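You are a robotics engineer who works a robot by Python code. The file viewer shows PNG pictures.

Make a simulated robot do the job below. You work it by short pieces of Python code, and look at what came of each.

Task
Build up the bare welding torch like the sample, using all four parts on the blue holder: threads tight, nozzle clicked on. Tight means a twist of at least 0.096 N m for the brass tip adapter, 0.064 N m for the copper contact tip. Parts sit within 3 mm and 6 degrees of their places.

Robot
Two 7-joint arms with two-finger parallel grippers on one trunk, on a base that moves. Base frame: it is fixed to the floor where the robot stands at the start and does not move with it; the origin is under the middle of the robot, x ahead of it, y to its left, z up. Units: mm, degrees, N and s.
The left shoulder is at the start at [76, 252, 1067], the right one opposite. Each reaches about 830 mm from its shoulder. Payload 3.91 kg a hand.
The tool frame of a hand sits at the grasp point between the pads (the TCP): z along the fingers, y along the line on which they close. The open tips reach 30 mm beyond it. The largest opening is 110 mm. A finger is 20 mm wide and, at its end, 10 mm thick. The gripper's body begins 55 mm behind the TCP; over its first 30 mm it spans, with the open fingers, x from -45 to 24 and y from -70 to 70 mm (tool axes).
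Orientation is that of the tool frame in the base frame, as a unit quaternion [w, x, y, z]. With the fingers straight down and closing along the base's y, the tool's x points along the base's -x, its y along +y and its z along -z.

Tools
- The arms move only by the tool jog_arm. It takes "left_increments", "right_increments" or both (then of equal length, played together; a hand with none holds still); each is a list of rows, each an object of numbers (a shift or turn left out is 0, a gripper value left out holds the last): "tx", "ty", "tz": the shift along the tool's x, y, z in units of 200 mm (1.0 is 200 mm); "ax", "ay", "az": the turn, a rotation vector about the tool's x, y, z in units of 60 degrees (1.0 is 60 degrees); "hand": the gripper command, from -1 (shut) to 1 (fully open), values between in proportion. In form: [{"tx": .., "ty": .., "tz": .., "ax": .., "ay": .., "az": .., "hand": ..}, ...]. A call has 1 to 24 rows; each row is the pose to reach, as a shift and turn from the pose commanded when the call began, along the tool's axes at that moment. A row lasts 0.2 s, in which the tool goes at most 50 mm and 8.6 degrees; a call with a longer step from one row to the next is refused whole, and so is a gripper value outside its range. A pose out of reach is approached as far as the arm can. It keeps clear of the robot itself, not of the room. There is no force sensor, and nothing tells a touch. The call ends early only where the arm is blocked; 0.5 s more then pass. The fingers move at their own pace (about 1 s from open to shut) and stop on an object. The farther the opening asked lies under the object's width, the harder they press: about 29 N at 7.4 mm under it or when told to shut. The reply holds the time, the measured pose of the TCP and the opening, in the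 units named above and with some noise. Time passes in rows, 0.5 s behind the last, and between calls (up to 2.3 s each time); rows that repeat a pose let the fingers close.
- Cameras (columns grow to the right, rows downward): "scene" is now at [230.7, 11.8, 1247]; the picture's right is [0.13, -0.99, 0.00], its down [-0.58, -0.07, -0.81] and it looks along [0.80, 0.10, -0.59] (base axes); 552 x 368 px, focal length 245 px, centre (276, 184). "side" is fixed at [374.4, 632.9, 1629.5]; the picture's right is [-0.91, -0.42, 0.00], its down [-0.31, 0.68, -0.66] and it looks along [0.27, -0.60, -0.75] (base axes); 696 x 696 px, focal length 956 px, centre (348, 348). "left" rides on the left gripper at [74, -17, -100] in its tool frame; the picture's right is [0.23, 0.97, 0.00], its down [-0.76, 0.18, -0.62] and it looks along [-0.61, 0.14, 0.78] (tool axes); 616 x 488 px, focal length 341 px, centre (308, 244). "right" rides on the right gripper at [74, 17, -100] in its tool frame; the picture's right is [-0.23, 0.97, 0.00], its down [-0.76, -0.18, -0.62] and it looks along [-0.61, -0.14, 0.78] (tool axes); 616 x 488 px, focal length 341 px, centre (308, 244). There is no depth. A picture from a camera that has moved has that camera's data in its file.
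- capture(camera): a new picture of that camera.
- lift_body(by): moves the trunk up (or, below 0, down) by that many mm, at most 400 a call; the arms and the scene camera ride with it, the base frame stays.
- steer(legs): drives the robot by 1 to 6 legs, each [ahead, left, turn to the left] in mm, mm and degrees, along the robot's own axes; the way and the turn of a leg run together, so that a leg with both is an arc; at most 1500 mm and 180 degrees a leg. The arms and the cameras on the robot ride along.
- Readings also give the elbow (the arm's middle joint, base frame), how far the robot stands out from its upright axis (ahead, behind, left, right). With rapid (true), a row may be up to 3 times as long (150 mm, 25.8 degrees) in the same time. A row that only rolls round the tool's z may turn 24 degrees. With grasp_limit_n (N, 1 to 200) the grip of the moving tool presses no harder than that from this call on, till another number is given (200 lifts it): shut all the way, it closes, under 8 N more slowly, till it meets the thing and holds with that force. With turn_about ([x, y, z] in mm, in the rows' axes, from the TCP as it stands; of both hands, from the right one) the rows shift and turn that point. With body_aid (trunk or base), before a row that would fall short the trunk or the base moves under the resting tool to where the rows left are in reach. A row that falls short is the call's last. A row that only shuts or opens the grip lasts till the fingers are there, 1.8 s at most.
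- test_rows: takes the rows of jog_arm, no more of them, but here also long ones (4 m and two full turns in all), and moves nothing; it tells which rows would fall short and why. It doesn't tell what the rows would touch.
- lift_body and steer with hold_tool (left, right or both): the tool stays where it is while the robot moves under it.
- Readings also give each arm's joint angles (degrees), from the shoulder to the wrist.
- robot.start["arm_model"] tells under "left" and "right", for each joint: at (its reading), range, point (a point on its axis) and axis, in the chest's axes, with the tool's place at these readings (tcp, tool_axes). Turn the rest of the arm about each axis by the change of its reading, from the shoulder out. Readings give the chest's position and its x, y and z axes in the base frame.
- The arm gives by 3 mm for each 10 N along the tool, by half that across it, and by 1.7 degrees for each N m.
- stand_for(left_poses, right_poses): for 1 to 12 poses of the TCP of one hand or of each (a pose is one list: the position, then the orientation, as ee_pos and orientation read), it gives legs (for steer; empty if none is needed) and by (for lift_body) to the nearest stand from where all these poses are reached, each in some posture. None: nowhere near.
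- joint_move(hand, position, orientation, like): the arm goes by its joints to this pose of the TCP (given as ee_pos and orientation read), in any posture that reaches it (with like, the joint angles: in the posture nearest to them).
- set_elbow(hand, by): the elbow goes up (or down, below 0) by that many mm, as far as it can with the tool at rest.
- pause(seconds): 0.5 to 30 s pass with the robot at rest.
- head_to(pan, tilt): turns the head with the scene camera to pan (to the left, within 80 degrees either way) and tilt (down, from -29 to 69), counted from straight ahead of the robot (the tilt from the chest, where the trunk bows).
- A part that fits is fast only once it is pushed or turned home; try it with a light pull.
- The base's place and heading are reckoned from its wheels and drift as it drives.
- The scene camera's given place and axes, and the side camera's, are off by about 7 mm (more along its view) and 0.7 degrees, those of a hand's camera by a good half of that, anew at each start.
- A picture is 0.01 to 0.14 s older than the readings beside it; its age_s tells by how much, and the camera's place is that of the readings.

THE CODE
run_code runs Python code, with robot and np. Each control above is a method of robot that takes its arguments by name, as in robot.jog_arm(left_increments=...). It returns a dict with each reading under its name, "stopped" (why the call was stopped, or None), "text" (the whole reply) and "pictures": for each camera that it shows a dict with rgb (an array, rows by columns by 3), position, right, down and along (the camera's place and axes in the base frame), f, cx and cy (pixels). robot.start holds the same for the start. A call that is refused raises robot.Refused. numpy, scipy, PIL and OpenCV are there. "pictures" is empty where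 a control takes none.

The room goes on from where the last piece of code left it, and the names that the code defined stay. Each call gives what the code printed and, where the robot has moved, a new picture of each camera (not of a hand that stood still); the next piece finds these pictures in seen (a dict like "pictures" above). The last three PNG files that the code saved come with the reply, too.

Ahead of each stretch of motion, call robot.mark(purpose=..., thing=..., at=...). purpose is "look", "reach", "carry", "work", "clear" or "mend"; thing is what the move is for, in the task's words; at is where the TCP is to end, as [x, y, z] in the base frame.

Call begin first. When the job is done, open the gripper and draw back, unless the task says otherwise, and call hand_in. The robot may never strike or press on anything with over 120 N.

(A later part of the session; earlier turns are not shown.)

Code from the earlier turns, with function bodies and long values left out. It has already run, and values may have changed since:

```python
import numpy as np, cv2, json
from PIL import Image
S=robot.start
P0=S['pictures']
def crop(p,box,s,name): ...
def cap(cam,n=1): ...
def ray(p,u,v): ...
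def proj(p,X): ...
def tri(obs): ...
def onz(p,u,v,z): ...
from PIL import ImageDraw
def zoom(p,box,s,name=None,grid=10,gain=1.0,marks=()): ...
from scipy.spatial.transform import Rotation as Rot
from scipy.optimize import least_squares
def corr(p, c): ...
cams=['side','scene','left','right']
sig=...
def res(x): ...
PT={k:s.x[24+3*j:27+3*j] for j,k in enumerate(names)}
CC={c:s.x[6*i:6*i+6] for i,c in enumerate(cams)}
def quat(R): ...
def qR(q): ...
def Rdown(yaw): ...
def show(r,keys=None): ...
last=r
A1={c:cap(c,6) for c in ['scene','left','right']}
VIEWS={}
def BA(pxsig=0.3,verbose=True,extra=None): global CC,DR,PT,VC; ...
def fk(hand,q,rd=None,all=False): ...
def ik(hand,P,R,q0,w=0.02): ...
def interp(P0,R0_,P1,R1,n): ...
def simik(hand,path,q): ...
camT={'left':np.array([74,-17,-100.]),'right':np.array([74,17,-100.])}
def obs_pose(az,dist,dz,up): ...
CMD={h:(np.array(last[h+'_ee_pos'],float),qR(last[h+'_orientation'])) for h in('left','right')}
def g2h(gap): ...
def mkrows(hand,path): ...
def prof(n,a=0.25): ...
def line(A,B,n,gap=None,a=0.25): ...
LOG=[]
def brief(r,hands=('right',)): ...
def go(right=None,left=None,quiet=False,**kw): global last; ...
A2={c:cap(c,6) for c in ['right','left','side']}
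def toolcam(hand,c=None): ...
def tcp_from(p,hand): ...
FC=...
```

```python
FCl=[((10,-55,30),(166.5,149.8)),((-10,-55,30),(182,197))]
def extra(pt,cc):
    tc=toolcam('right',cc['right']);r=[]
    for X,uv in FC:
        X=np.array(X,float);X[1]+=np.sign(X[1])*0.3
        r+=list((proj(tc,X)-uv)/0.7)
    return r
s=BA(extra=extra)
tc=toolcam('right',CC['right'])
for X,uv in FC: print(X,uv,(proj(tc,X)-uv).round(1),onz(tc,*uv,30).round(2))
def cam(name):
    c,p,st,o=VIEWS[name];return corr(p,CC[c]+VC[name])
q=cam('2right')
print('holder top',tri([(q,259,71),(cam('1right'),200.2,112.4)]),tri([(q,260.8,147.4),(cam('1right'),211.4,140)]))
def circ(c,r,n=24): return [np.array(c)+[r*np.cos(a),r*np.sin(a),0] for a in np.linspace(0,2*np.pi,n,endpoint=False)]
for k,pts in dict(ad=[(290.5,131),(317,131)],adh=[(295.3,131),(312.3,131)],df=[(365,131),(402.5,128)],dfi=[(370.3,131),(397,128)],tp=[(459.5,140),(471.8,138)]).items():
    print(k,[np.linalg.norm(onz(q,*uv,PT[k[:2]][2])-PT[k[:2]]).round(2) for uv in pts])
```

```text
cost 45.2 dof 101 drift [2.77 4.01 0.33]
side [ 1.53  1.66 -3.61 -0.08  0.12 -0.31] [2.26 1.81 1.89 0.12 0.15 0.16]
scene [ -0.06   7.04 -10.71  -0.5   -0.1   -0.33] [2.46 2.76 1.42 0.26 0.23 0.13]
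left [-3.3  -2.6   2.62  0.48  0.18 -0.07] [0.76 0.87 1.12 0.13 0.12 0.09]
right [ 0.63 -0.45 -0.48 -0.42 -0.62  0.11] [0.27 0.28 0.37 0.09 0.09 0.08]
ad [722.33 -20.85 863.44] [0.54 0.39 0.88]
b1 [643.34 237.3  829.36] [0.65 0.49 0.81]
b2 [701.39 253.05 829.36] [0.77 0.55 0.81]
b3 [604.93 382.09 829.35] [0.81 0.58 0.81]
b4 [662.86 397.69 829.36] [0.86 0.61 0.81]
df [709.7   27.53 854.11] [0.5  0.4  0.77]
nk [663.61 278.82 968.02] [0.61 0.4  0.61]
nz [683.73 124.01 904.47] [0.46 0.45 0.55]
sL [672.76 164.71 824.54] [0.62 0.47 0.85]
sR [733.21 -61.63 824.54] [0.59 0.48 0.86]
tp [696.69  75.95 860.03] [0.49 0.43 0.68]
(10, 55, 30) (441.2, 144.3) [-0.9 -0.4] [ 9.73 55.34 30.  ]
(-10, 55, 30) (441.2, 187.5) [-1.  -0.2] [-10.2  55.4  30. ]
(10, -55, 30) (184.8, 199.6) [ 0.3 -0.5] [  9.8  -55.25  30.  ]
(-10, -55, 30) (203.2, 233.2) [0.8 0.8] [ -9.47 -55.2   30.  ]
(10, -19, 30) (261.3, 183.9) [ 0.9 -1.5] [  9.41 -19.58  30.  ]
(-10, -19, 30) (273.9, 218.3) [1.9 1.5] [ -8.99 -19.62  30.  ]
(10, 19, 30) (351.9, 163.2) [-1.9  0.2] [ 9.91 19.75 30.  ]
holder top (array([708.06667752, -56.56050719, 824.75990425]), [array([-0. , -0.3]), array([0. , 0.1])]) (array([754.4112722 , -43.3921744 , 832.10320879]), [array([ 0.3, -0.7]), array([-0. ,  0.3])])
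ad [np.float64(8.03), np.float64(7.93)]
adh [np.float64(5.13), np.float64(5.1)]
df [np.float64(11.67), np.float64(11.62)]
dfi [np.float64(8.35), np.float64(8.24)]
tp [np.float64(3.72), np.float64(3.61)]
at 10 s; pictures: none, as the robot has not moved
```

```python
YA=32
robot.mark(purpose='reach',thing='brass tip adapter',at=[722.6,-20.6,877])
r=go(right=line(CMD['right'],(np.array([722.7,-20.4,897.]),Rdown(YA)),6,gap=30))
def look(name,cams_=('right',),n=4):
    out={c:cap(c,n) for c in cams_}
    if 'right' in out:
        P,R=tcp_from(out['right'],'right');out['P']=P;out['R']=R
        print('tcp by camera',P.round(2),'err',(P-CMD['right'][0]).round(2),np.degrees(Rot.from_matrix(R@CMD['right'][1].T).as_rotvec()).round(2))
    out['cmd']=CMD['right'];PICS[name]=out
    return out
PICS={}
L=look('ad1')
q=corr(L['right'],CC['right'])
zoom(L['right'],(250,120,370,240),9,'a.png',gain=1.5,marks=[proj(q,PT['ad'])]+[proj(q,X) for X in circ(PT['ad'],7.8,8)]+[proj(q,X) for X in circ(PT['ad']-[0,0,26],7.8,8)])
print(proj(q,PT['ad']))
```

```text
right t 11.2 pos [721.1 -19.6 897.2] err [-1.6  0.8  0.2] rot err [-0.11 -0.03 -0.2 ] gap 29.7 q [105.7, 52.2, -105.6, 94.4, -93.6, 72.2, -154.4] chest [179.6, 172.0, 1209.5] stopped None
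tcp by camera [723.19 -20.16 895.4 ] err [ 0.49  0.24 -1.6 ] [-0.14 -0.13 -0.25]
[310.05344624 188.88181695]
at 11 s; pictures: scene, right, side, a.png
```

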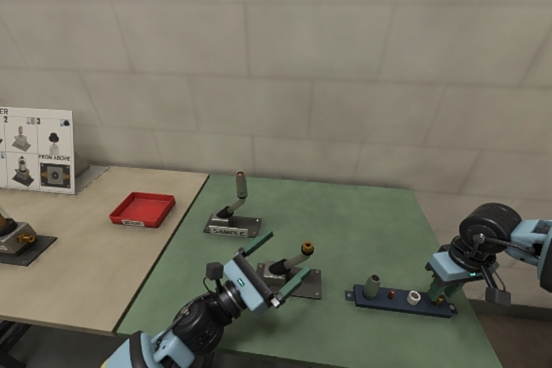

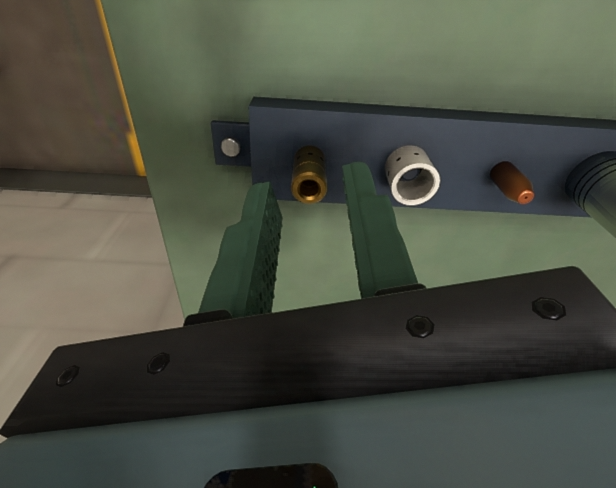

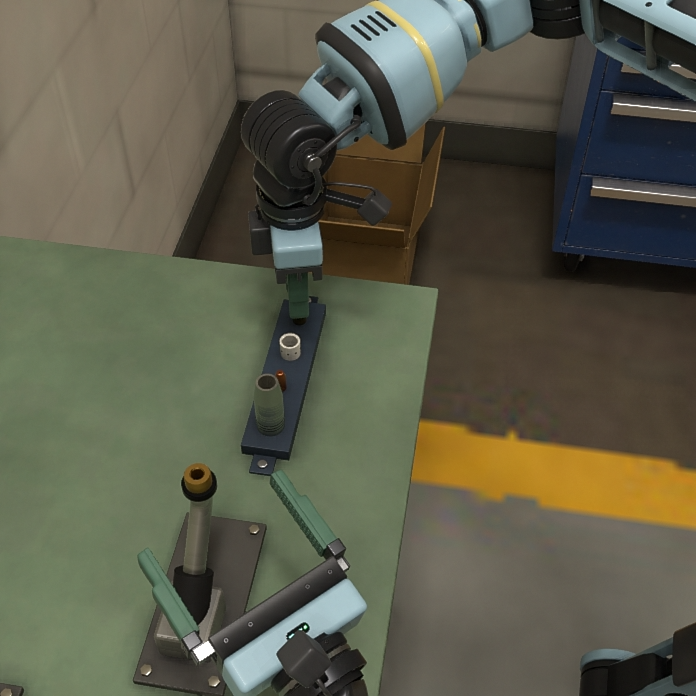

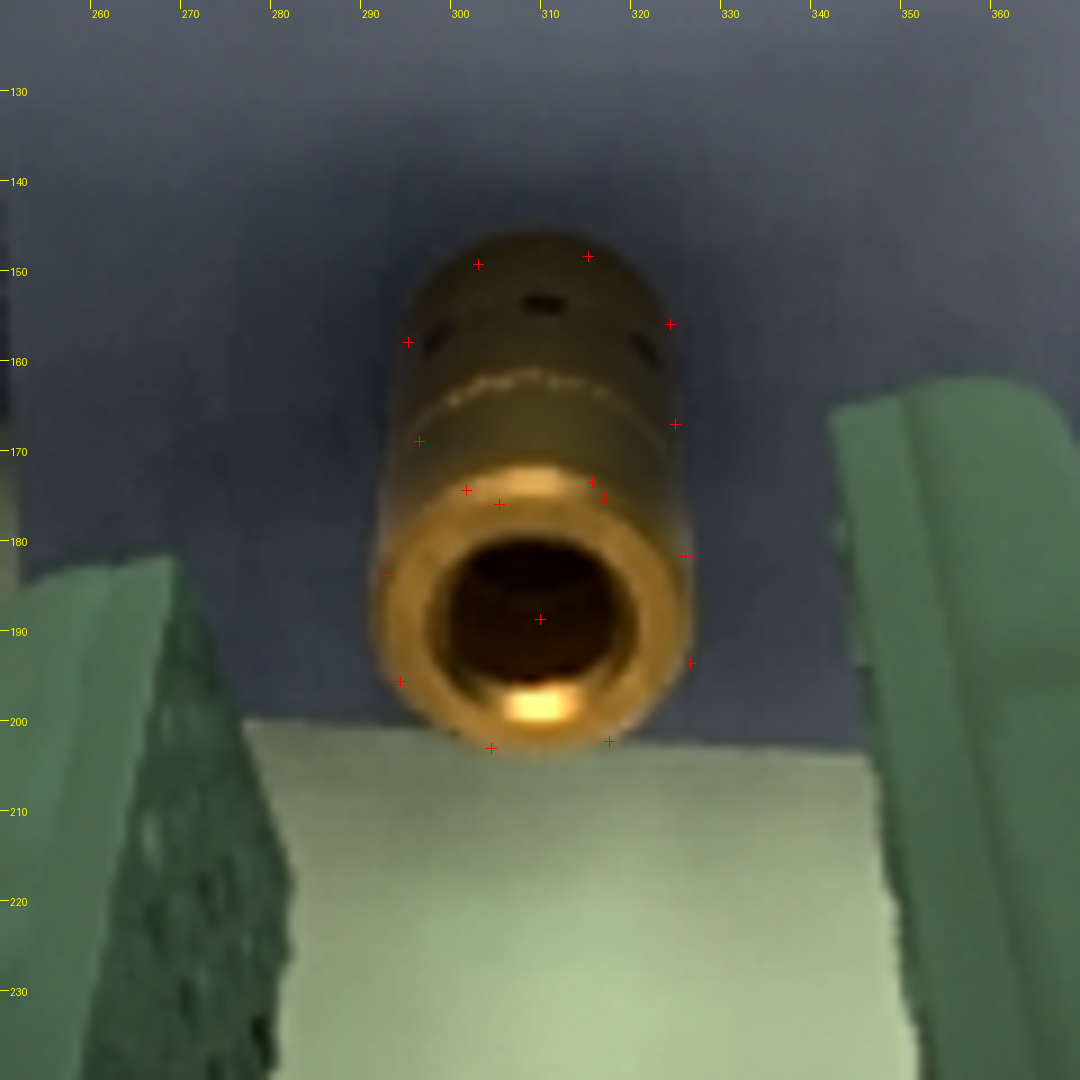

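```python
print(tcp_from(seen['right'],'right')[0].round(2),seen['right']['position'],L['right']['position'],cap('right')['position'])
for c,rd in LOG: print((fk('right',rd['right_joint angles'],rd)[0]-c['right'][0]).round(2),rd['chest position'],rd['chest axes'],rd['robot x, y, heading'])
print(seen['scene']['position'],A1['scene']['position'],cap('left')['position'],A2['left']['position'])
zoom(L['right'],(210,120,560,220),4,'a.png',gain=1.5,marks=[proj(q,PT[k]) for k in('ad','df','tp','sR')])
print([proj(q,PT[k]).round(1) for k in('ad','df','tp','sR')])
zoom(L['right'],(380,135,450,215),12,'b.png',gain=1.)
im=Image.new('RGB',(1300,700));im.paste(zoom(L['right'],(485,155,545,215),11,gain=1.3),(0,0));im.paste(zoom(L['right'],(210,125,255,170),13,gain=1.3),(680,0));im.save('c.png')
```

```text
[723.19 -20.16 895.4 ] [651.1 -44.4 995.3] [651.1 -44.4 995.3] [651.1 -44.4 995.3]
[-0.65 -0.73  0.21] [179.5, 171.8, 1210.2] [[0.9166, 0.2339, -0.3242], [-0.2473, 0.9689, -0.0001], [0.3141, 0.0803, 0.946]] [156.0, 164.6, 14.3]
[-0.16  0.14 -1.1 ] [179.6, 172.0, 1209.5] [[0.9166, 0.234, -0.3242], [-0.2473, 0.9689, 0.0001], [0.3141, 0.0801, 0.946]] [156.0, 164.6, 14.3]
[ 317.6  218.7 1394.6] [ 318.3  219.5 1394.2] [ 513.8  395.7 1018.1] [ 513.7  395.9 1017.7]
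[array([310.1, 188.9]), array([417.2, 185.1]), array([529.1, 197.4]), array([230.3, 147.2])]
at 11 s; pictures: a.png, b.png, c.png
```

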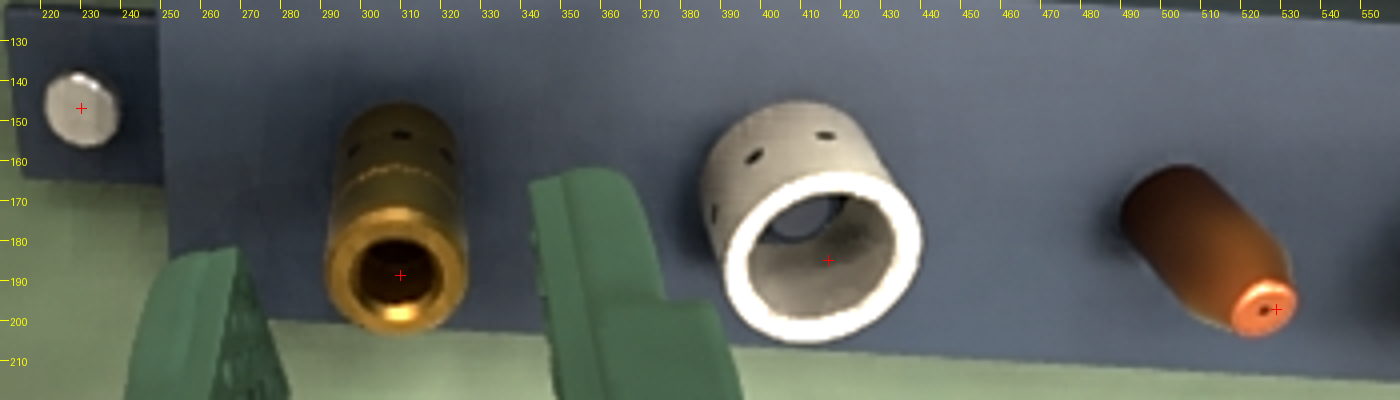

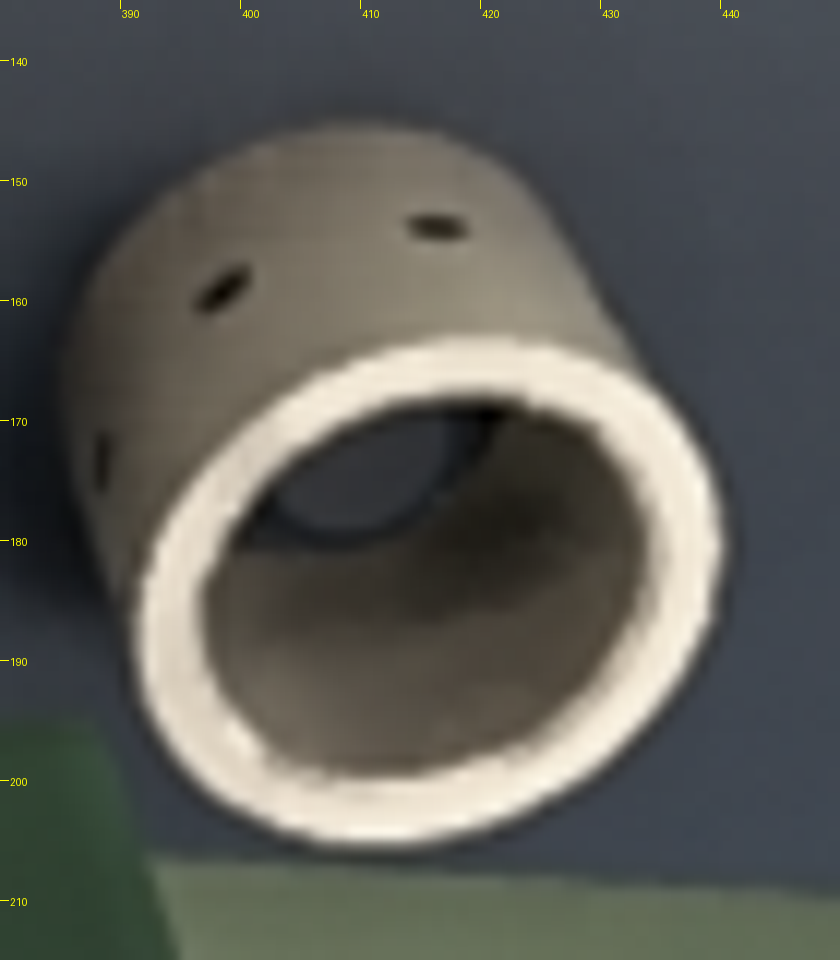

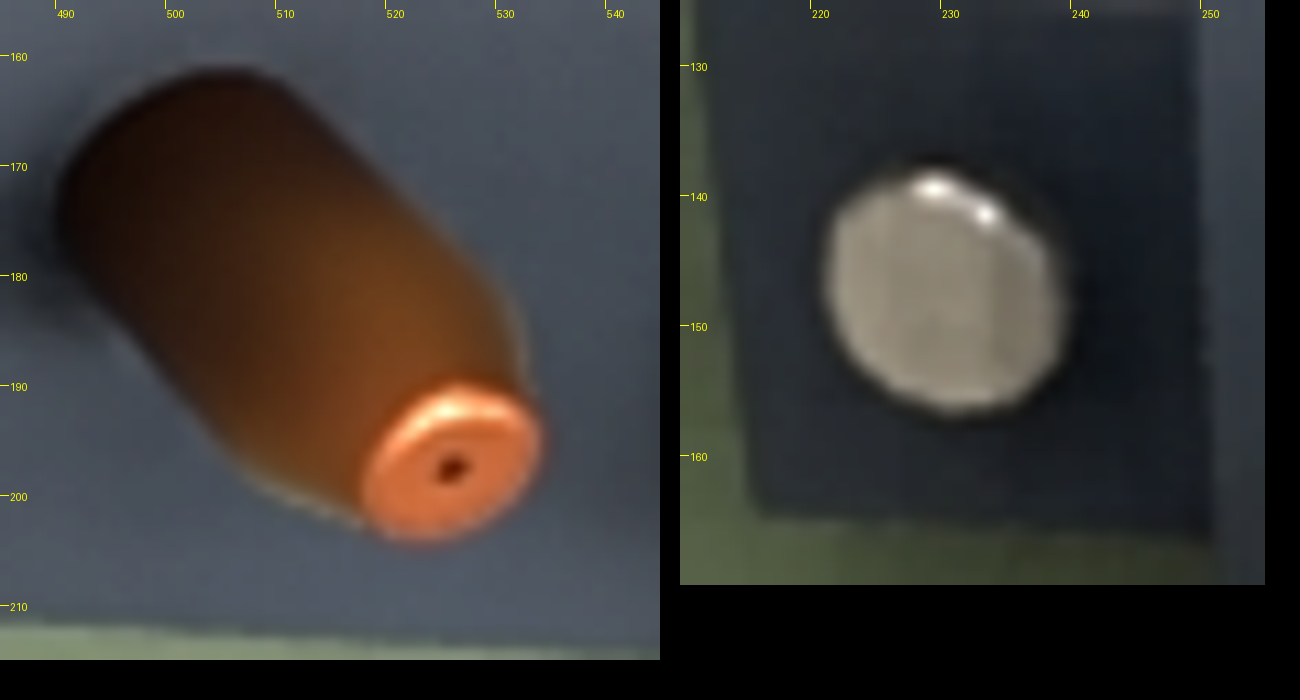

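```python
def fixpos(p,Pc):
    P,R=tcp_from(p,'right');q=dict(p);q['position']=0.85*np.array(Pc)+0.15*(P+[.4,.2,0])+R@camT['right'];return q
def addview(name,L,pts):
    VIEWS[name]=('right',fixpos(L['right'],L['cmd'][0]),1,pts)
VIEWS['1right']=('right',fixpos(A1['right'],[588.4,132.5,1323.4]),1,VIEWS['1right'][3])
VIEWS['2right']=('right',fixpos(A2['right'],[722,-16,965]),1,VIEWS['2right'][3])
addview('ad1',L,dict(ad=(309.3,189.2),df=(415.6,184.1),tp=(526.1,197.6),sR=(230.1,147.4)))
import inspect
def BA(pxsig=0.3,verbose=True,extra=extra):
    global PT,CC,VC,DR
    vn=list(VIEWS);pn=sorted({k for v in VIEWS.values() for k in v[3]})
    nv=len(vn)
    def unpack(x):
        return {c:x[6*i:6*i+6] for i,c in enumerate(cams)},x[24:27],{v:x[27+6*i:33+6*i] for i,v in enumerate(vn)},{k:x[27+6*nv+3*j:30+6*nv+3*j] for j,k in enumerate(pn)}
    def res(x):
        cc,dr,vc,pt=unpack(x);r=[]
        for c in cams:r+=list(cc[c]/sig[c])
        r+=list(dr/[8,8,1])
        Rd=Rot.from_euler('z',dr[2],degrees=True).as_matrix()
        for v in vn:
            c,p,st,o=VIEWS[v]; q=corr(p,cc[c]+vc[v]); sp=.35 if(c=='right' and st==1) else .8
            r+=list(vc[v]/[sp,sp,sp,.06,.06,.06])
            for k,uv in o.items():
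                X=pt[k]
                if st==0: X=Rd@(X-[156,164,0])+[156+dr[0],164+dr[1],0]
                r+=list((proj(q,X)-uv[:2])/(uv[2] if len(uv)>2 else pxsig))
        r+=[(pt['b1'][2]-pt[b][2])/.1 for b in('b2','b3','b4')]+[(pt['sL'][2]-pt['sR'][2])/.1]
        if extra: r+=extra(pt,cc)
        return np.array(r)
    def init(k):
        if k in PT: return PT[k]
        return tri([(v[1],*v[3][k][:2]) for v in VIEWS.values() if k in v[3]])[0]
    x0=np.r_[np.concatenate([CC[c] for c in cams]),np.zeros(3+6*nv),np.concatenate([init(k) for k in pn])]
    s=least_squares(res,x0,method='lm');CC,DR,VC,PT=unpack(s.x)
    sd=unpack(np.sqrt(np.diag(np.linalg.inv(s.jac.T@s.jac))))
    if verbose:
        print('cost',round(s.cost,1),'dof',len(s.fun)-len(x0),'drift',DR.round(2))
        for c in cams:print(c,CC[c].round(2),sd[0][c].round(2))
        for k in pn:
            if k[0] not in 'bs':print(k,PT[k].round(2),sd[3][k].round(2))
        for v in vn:
            if VIEWS[v][0]=='right' and VIEWS[v][2]==1: print(v,VC[v].round(2))
    return s
s=BA()
tc=toolcam('right',CC['right'])
zt=897-PT['ad'][2];print('adapter in tool',onz(tc,309.3,189.2,zt).round(2))
q=cam('ad1')
for h in(25,26,27): print(h,proj(q,np.array(circ(PT['ad']-[0,0,h],7.9,360)))[:,1].min())
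```

```text
cost 47.6 dof 109 drift [2.54 3.91 0.34]
side [ 1.81  1.85 -3.05 -0.06  0.09 -0.32] [2.38 1.98 2.14 0.12 0.15 0.17]
scene [  0.2    7.02 -10.26  -0.48  -0.11  -0.35] [2.53 2.8  1.66 0.26 0.23 0.14]
left [-3.41 -2.68  2.9   0.46  0.18 -0.06] [0.9  0.99 1.29 0.14 0.13 0.1 ]
right [ 0.7  -0.46 -0.47 -0.42 -0.63  0.07] [0.28 0.27 0.37 0.09 0.09 0.09]
ad [722.7  -20.81 863.63] [0.49 0.32 0.79]
df [709.91  27.45 853.89] [0.43 0.37 0.69]
nk [663.85 278.7  967.88] [0.62 0.46 0.65]
nz [684.15 123.83 904.13] [0.43 0.45 0.54]
tp [697.14  75.83 859.97] [0.42 0.41 0.6 ]
1right [-0.02  0.02 -0.18 -0.   -0.   -0.03]
2right [-0.12  0.03 -0.11  0.02 -0.03  0.03]
ad1 [ 0.23 -0.02  0.19 -0.01  0.02  0.  ]
adapter in tool [ 0.25 -0.58 33.37]
25 148.7870957418429
26 147.9419086938551
27 147.10456847102918
at 11 s; pictures: none, as the robot has not moved
```

```python
G=(np.array([722.8,-21.0,877.]),Rdown(YA))
path=line(CMD['right'],G,4,gap=None)+[(G[0],G[1],None),(G[0],G[1],0)]
r=go(right=path)
L=look('ad2')
zoom(L['right'],(250,140,370,260),9,'a.png',gain=1.6)
```

```text
right t 12.8 pos [722.1 -20.6 877.9] err [-0.7  0.4  0.9] rot err [-0.11 -0.03 -0.09] gap 15.0 q [103.6, 51.6, -106.0, 93.2, -94.8, 70.1, -154.6] chest [179.6, 172.1, 1209.5] stopped None
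tcp by camera [721.66 -21.19 876.28] err [-1.14 -0.19 -0.72] [-0.09 -0.01 -0.18]
at 13 s; pictures: scene, right, side, a.png
```

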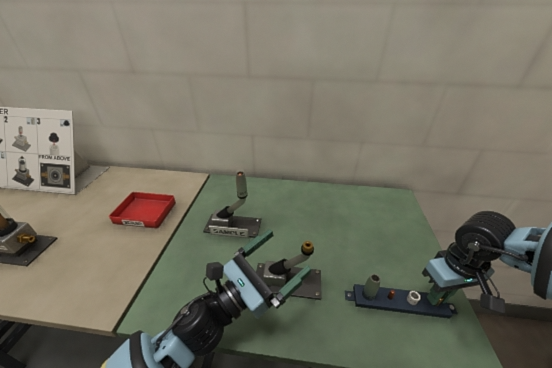

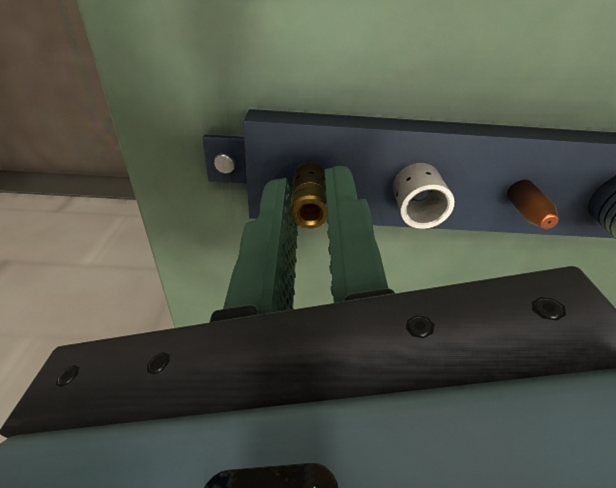

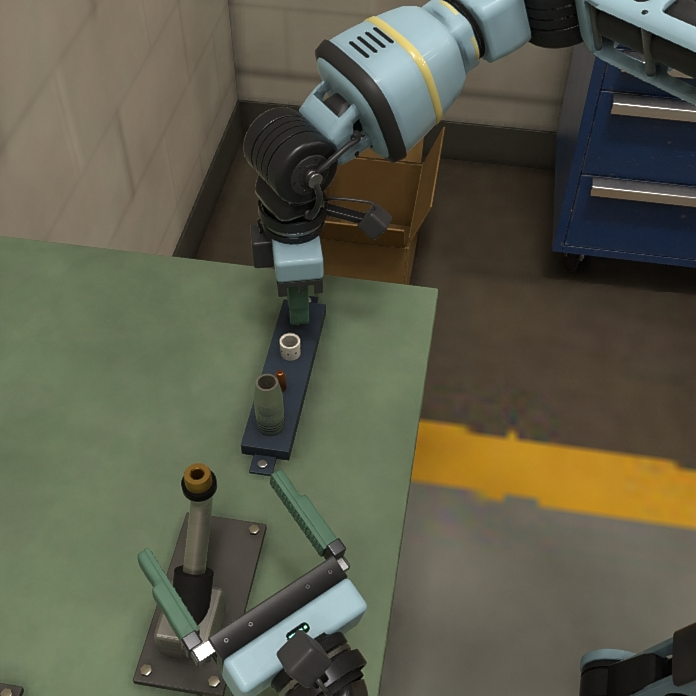

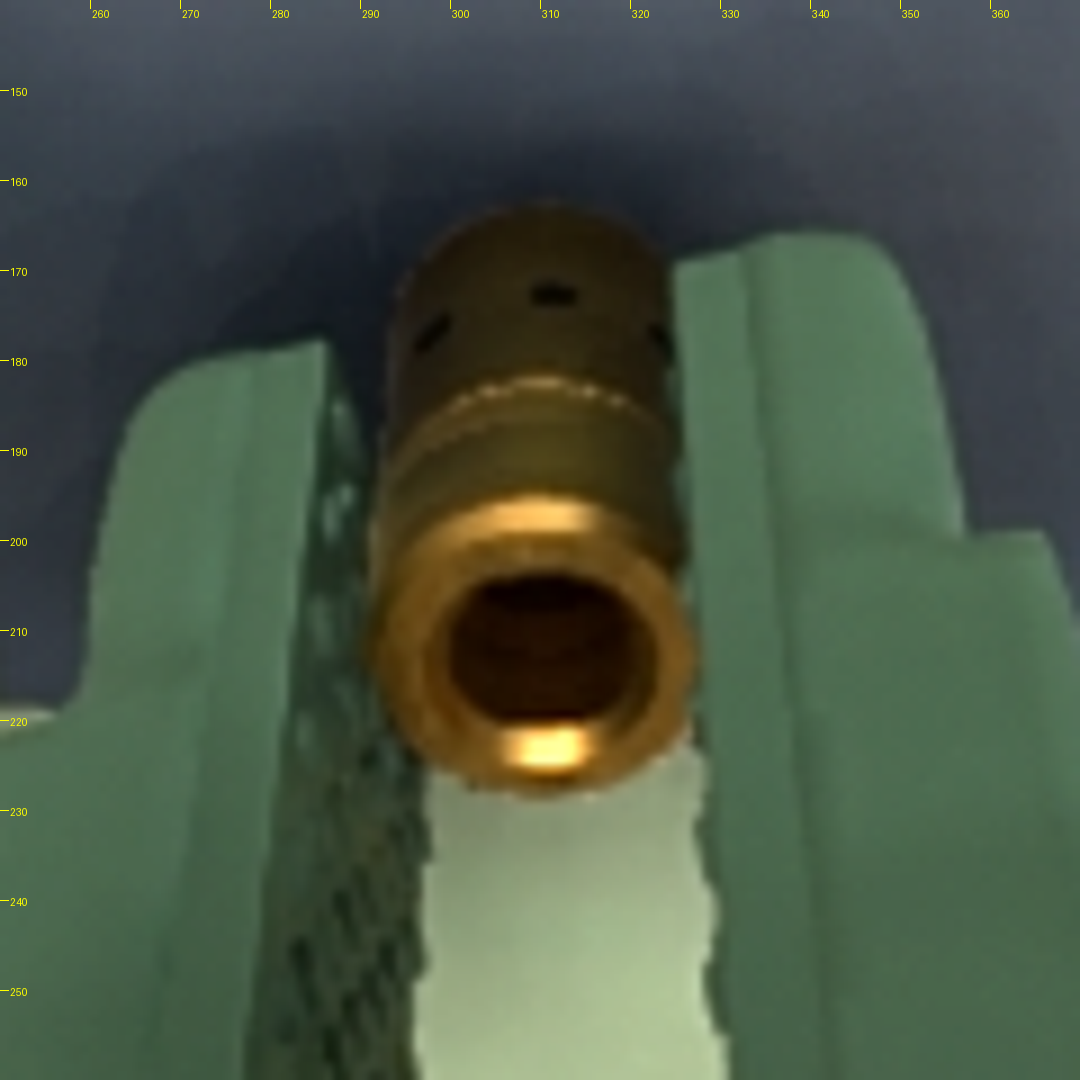

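```python
print('adapter in tool',onz(tc,309.9,213.1,877-PT['ad'][2]).round(2))
from scipy.interpolate import CubicSpline, PchipInterpolator
def curve(pts,yaws,n,gaps=None,a=.25):
    pts=np.array(pts,float);d=np.r_[0,np.cumsum(np.linalg.norm(np.diff(pts,axis=0),axis=1)**0.7)];d/=d[-1]
    f=PchipInterpolator(d,pts);fy=PchipInterpolator(d,yaws)
    out=[]
    for s in prof(n,a):
        out.append((f(s),Rdown(float(fy(s))),None if gaps is None else float(np.interp(s,d,gaps))))
    return out
def steps(path,hand='right'):
    p=[CMD[hand]]+list(path)
    return max(np.linalg.norm(b[0]-a[0]) for a,b in zip(p,p[1:])).round(1),round(max(np.degrees(Rot.from_matrix(b[1]@a[1].T).magnitude()) for a,b in zip(p,p[1:])),1)
NK=PT['nk'].copy()
p0=CMD['right'][0]
path=curve([p0,p0+[0,0,30],[712,30,990],[672,235,1055],[NK[0],NK[1],1034]],[YA,YA,36,53,55],18)
print(steps(path));print(np.array([p[0] for p in path]).round())
robot.mark(purpose='carry',thing='brass tip adapter',at=[float(NK[0]),float(NK[1]),1020])
r=go(right=path)
L=look('ad3',('right','left','side'))
zoom(L['right'],(250,110,370,240),8,'a.png',gain=1.6)
zoom(L['left'],(280,90,390,240),7,'b.png',gain=1.4)
zoom(L['side'],(160,410,240,520),9,'c.png',gain=1.4)
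```

```text
adapter in tool [ 0.78 -0.11 13.37]
(np.float64(37.5), np.float64(3.1))
[[ 723.  -21.  881.]
 [ 723.  -21.  890.]
 [ 723.  -21.  903.]
 [ 722.  -18.  922.]
 [ 720.   -8.  945.]
 [ 716.    9.  969.]
 [ 713.   27.  987.]
 [ 708.   48. 1001.]
 [ 703.   76. 1015.]
 [ 696.  109. 1028.]
 [ 690.  144. 1039.]
 [ 683.  178. 1047.]
 [ 677.  210. 1053.]
 [ 672.  236. 1055.]
 [ 668.  254. 1051.]
 [ 666.  267. 1044.]
 [ 665.  275. 1037.]
 [ 664.  279. 1034.]]
right t 16.9 pos [ 663.8  278.3 1033.7] err [-0.05 -0.4  -0.3 ] rot err [ 0.05 -0.1   0.03] gap 14.9 q [115.3, 11.3, -96.5, 78.9, -82.6, 86.1, -153.6] chest [178.5, 172.0, 1212.2] stopped None
tcp by camera [ 663.7   279.03 1033.4 ] err [-0.15  0.33 -0.6 ] [ 0.11 -0.   -0.03]
at 17 s; pictures: scene, right, side, a.png, b.png, c.png
```

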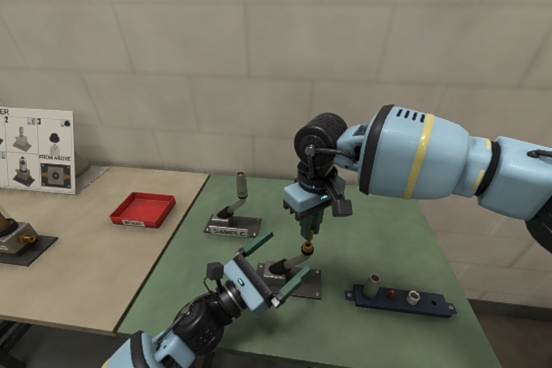

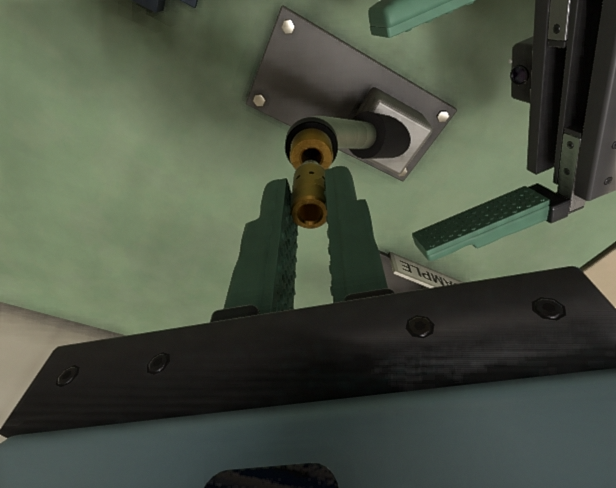

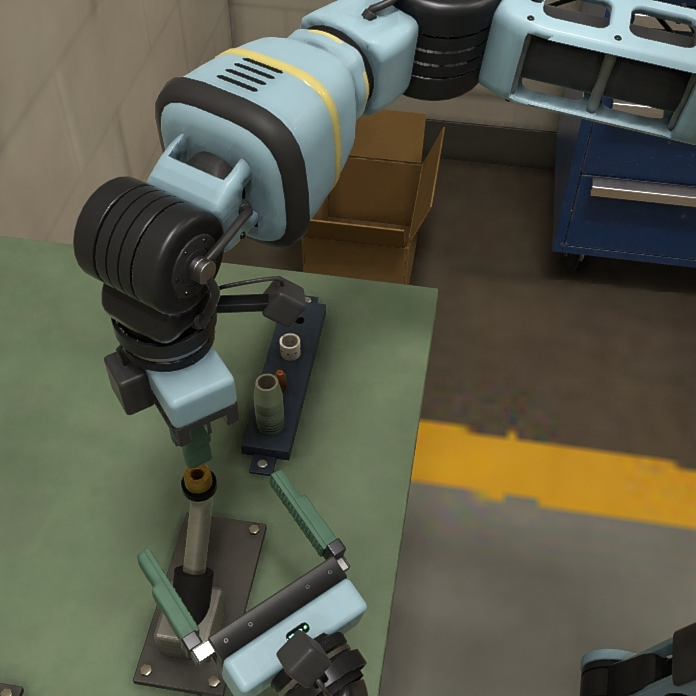

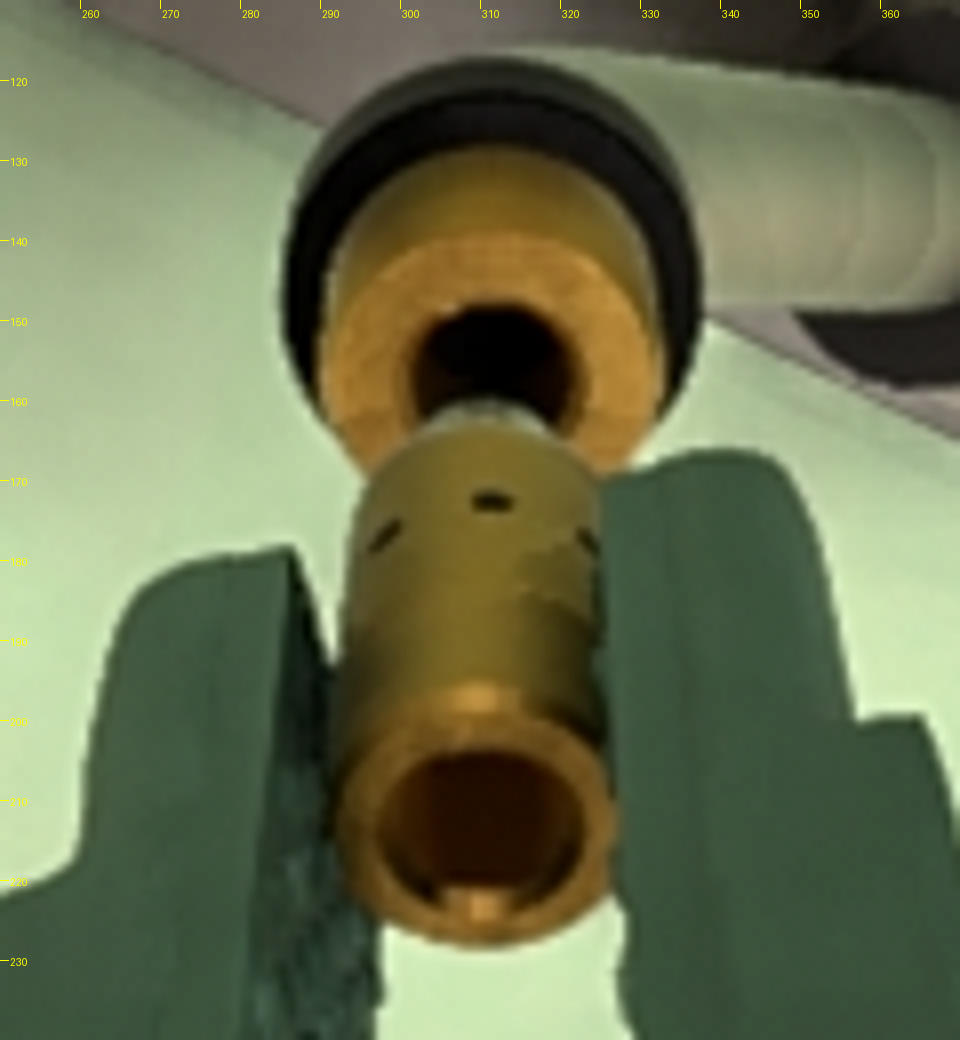

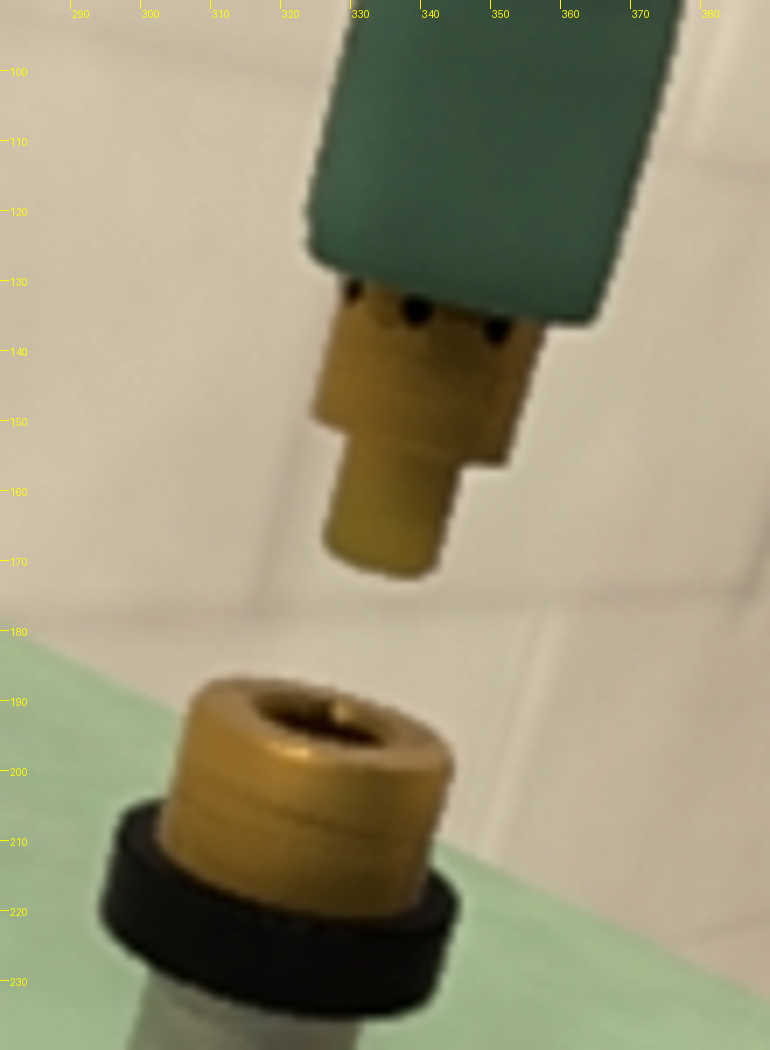

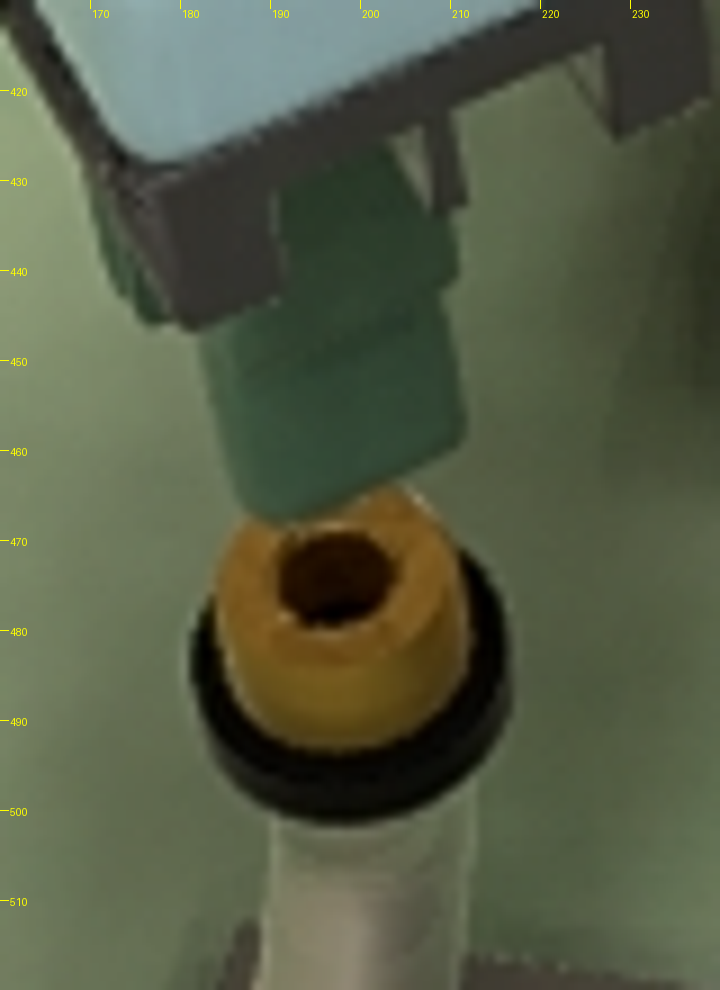

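```python
from scipy.ndimage import map_coordinates, gaussian_filter1d
def rect(p,q,C,w=22,z0=-22,z1=50,res=0.1):
    # vertical plane through C facing the camera; returns image, lateral unit vector
    d=np.array(C[:2])-np.array(q['position'][:2]);d/=np.linalg.norm(d);e=np.array([d[1],-d[0],0])
    s=np.arange(-w,w+1e-6,res);z=np.arange(z1,z0-1e-6,-res)
    X=np.array(C)+s[None,:,None]*e+z[:,None,None]*np.array([0,0,1.])
    uv=proj(q,X);im=np.stack([map_coordinates(p['f32'][...,k],[uv[...,1]-.5,uv[...,0]-.5],order=3,mode='nearest') for k in range(3)],-1)
    return im,s,z,e
def edges(im,s,z,za,zb,rad,tol=2.0,c0=0):
    m=(z>=za)&(z<=zb);pr=im[m].mean(0);g=np.linalg.norm(gaussian_filter1d(pr,2,axis=0,order=1),axis=1);o=[]
    for sg in(-1,1):
        k=np.where(abs(s-c0-sg*rad)<tol)[0];i=k[np.argmax(g[k])];w=g[i-4:i+5]-g[i-4:i+5].min();o.append(float((s[i-4:i+5]*w).sum()/w.sum()))
    return round((o[0]+o[1])/2,2),round(o[1]-o[0],2)
def showrect(im,s,z,name=None,gain=1.4,sc=1.5):
    I=Image.fromarray(np.clip(im*gain,0,255).astype(np.uint8));I=I.resize((int(I.width*sc),int(I.height*sc)));d=ImageDraw.Draw(I);k=sc/(s[1]-s[0])
    for v in range(int(np.ceil(z[-1])),int(z[0])+1):
        y=(z[0]-v)*k;d.line([0,y,14 if v%5==0 else 5,y],fill=(255,255,0))
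        if v%5==0:d.text((16,y-5),str(v),fill=(255,0,0))
    x=-s[0]*k
    for y in range(0,I.height,16):d.line([x,y,x,y+4],fill=(255,0,0))
    if name:I.save(name)
    return I
def lrect(L,**k):
    q=corr(A2['left'],CC['left']+VC['2left']);return rect(L['left'],q,NK,**k)
im,s_,z_,eL=lrect(L);showrect(im,s_,z_,'a.png');print(eL)
print('neck',edges(im,s_,z_,-6,-3,11),'ring',edges(im,s_,z_,-17,-14,14.3),'stud',edges(im,s_,z_,16,20,4.5),'body',edges(im,s_,z_,25,30,7.8),'finger',edges(im,s_,z_,38,48,11))
def top(p,q,C,w=16,res=.05):
    s=np.arange(-w,w+1e-6,res);X=np.array(C)+s[None,:,None]*np.array([1,0,0.])+s[::-1][:,None,None]*np.array([0,1.,0])
    uv=proj(q,X);return np.stack([map_coordinates(p['f32'][...,k],[uv[...,1]-.5,uv[...,0]-.5],order=3,mode='nearest') for k in range(3)],-1),s
def showtop(im,s,rads,name=None,gain=1.5,c=(0,0)):
    I=Image.fromarray(np.clip(im*gain,0,255).astype(np.uint8));d=ImageDraw.Draw(I);k=1/(s[1]-s[0]);x=(c[0]-s[0])*k;y=(s[-1]-c[1])*k
    for r_ in rads:
        for a in np.arange(0,360,10):
            px,py=x+r_*k*np.cos(np.radians(a)),y+r_*k*np.sin(np.radians(a));d.ellipse([px-1,py-1,px+1,py+1],fill=(0,255,255))
    d.line([x-6,y,x+6,y],fill=(255,0,0));d.line([x,y-6,x,y+6],fill=(255,0,0))
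    if name:I.save(name)
    return I
def rcam(L): return corr(fixpos(L['right'],L['cmd'][0]),CC['right'])
q=rcam(L);t_,ts=top(L['right'],q,NK);showtop(t_,ts,[5.6,10.8],'b.png')
im2,s2,z2,eR=rect(L['right'],q,NK,z0=-45,z1=75);showrect(im2,s2,z2,'c.png',sc=1);print(eR)
print('R neck',edges(im2,s2,z2,-2,1,11),'ring',edges(im2,s2,z2,-16,-12,14.3),'adtop',edges(im2,s2,z2,50,53,7.6))
print([ (k,proj(q,PT[k]).round(1)) for k in('nk','b1','b2','b3')])
```

```text
[-0.63137704 -0.77547601  0.        ]
neck (0.52, 21.92) ring (0.52, 28.87) stud (1.26, 9.2) body (1.28, 15.49) finger (1.14, 23.16)
[ 0.66375701 -0.74794828  0.        ]
R neck (-0.43, 25.31) ring (-0.51, 28.98) adtop (0.33, 14.07)
[('nk', array([310.6, 157.5])), ('b1', array([287.4,  25.5])), ('b2', array([258.8,  99.8])), ('b3', array([442.8, 115.5]))]
at 17 s; pictures: a.png, b.png, c.png
```

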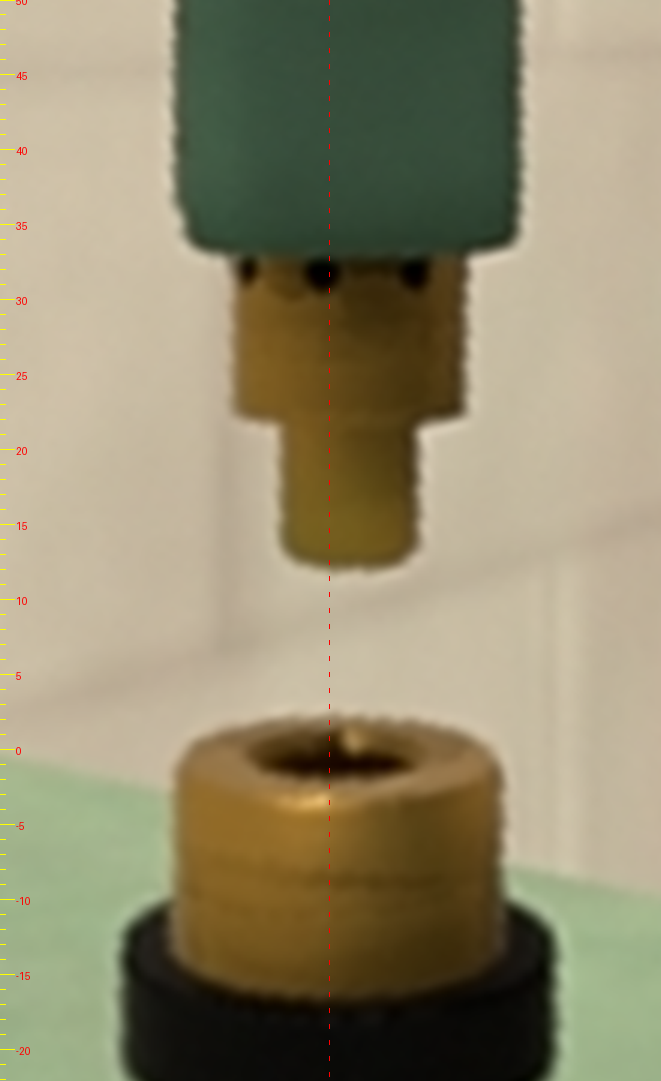

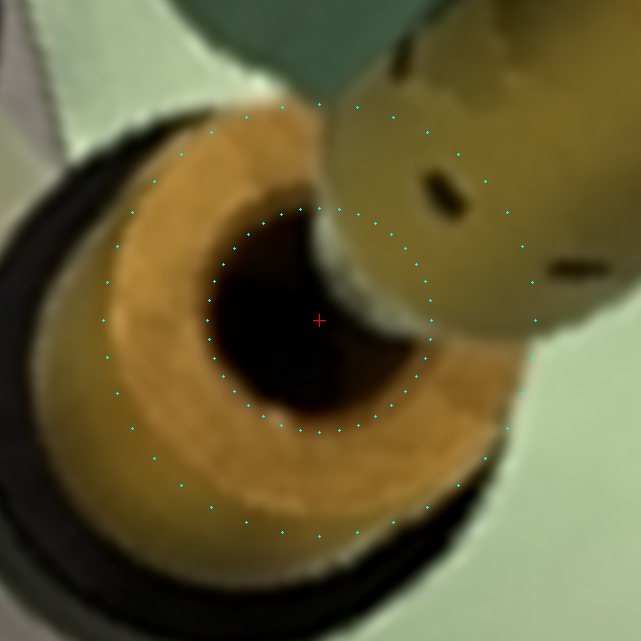

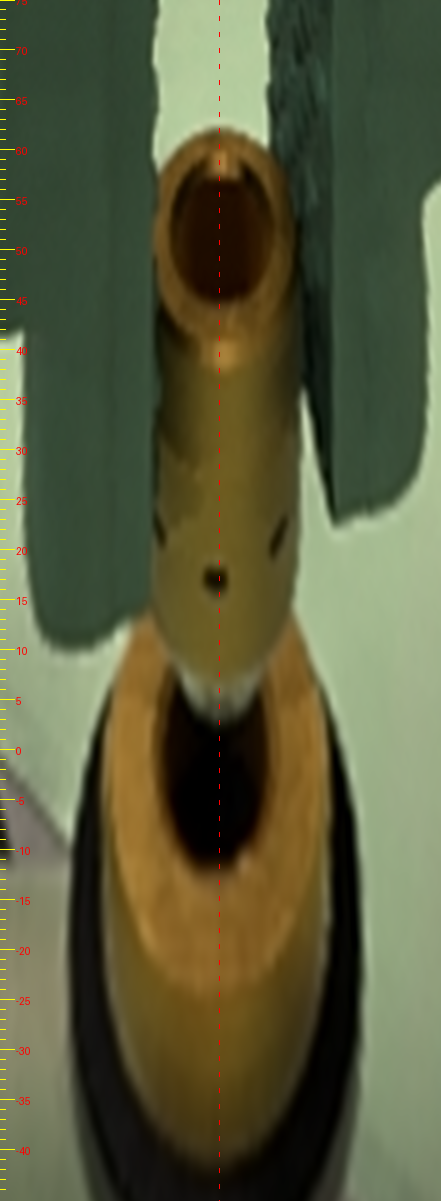

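```python
robot.mark(purpose='carry',thing='brass tip adapter',at=[663.75,279.75,1018])
T=np.array([663.75,279.75,0]);R55=Rdown(55)
path=[(T+[0,0,z],R55,None) for z in(1031,1027,1024,1022,1020.5,1019,1018)]
r=go(right=path)
L=look('ad4',('right','left'))
im,s_,z_,eL=lrect(L);I1=showrect(im,s_,z_)
print('neck',edges(im,s_,z_,-6,-3,11),'ring',edges(im,s_,z_,-17,-14,14.3),'stud',edges(im,s_,z_,3,5.5,4.5),'body',edges(im,s_,z_,9,14,7.8),'finger',edges(im,s_,z_,22,32,11))
I1.save('a.png');zoom(L['right'],(250,120,370,240),7,'b.png',gain=1.6)
```

```text
right t 18.4 pos [ 663.1  278.5 1020.3] err [-0.65 -1.25  2.3 ] rot err [ 0.05 -0.1   0.03] gap 14.9 q [114.0, 11.0, -97.2, 78.8, -83.6, 84.9, -153.4] chest [178.5, 172.0, 1212.2] stopped None
tcp by camera [ 663.54  279.68 1018.49] err [-0.21 -0.07  0.49] [ 0.13  0.03 -0.02]
neck (0.43, 21.93) ring (0.39, 28.83) stud (0.47, 9.17) body (0.49, 15.57) finger (0.36, 23.1)
at 18 s; pictures: scene, right, side, a.png, b.png
```

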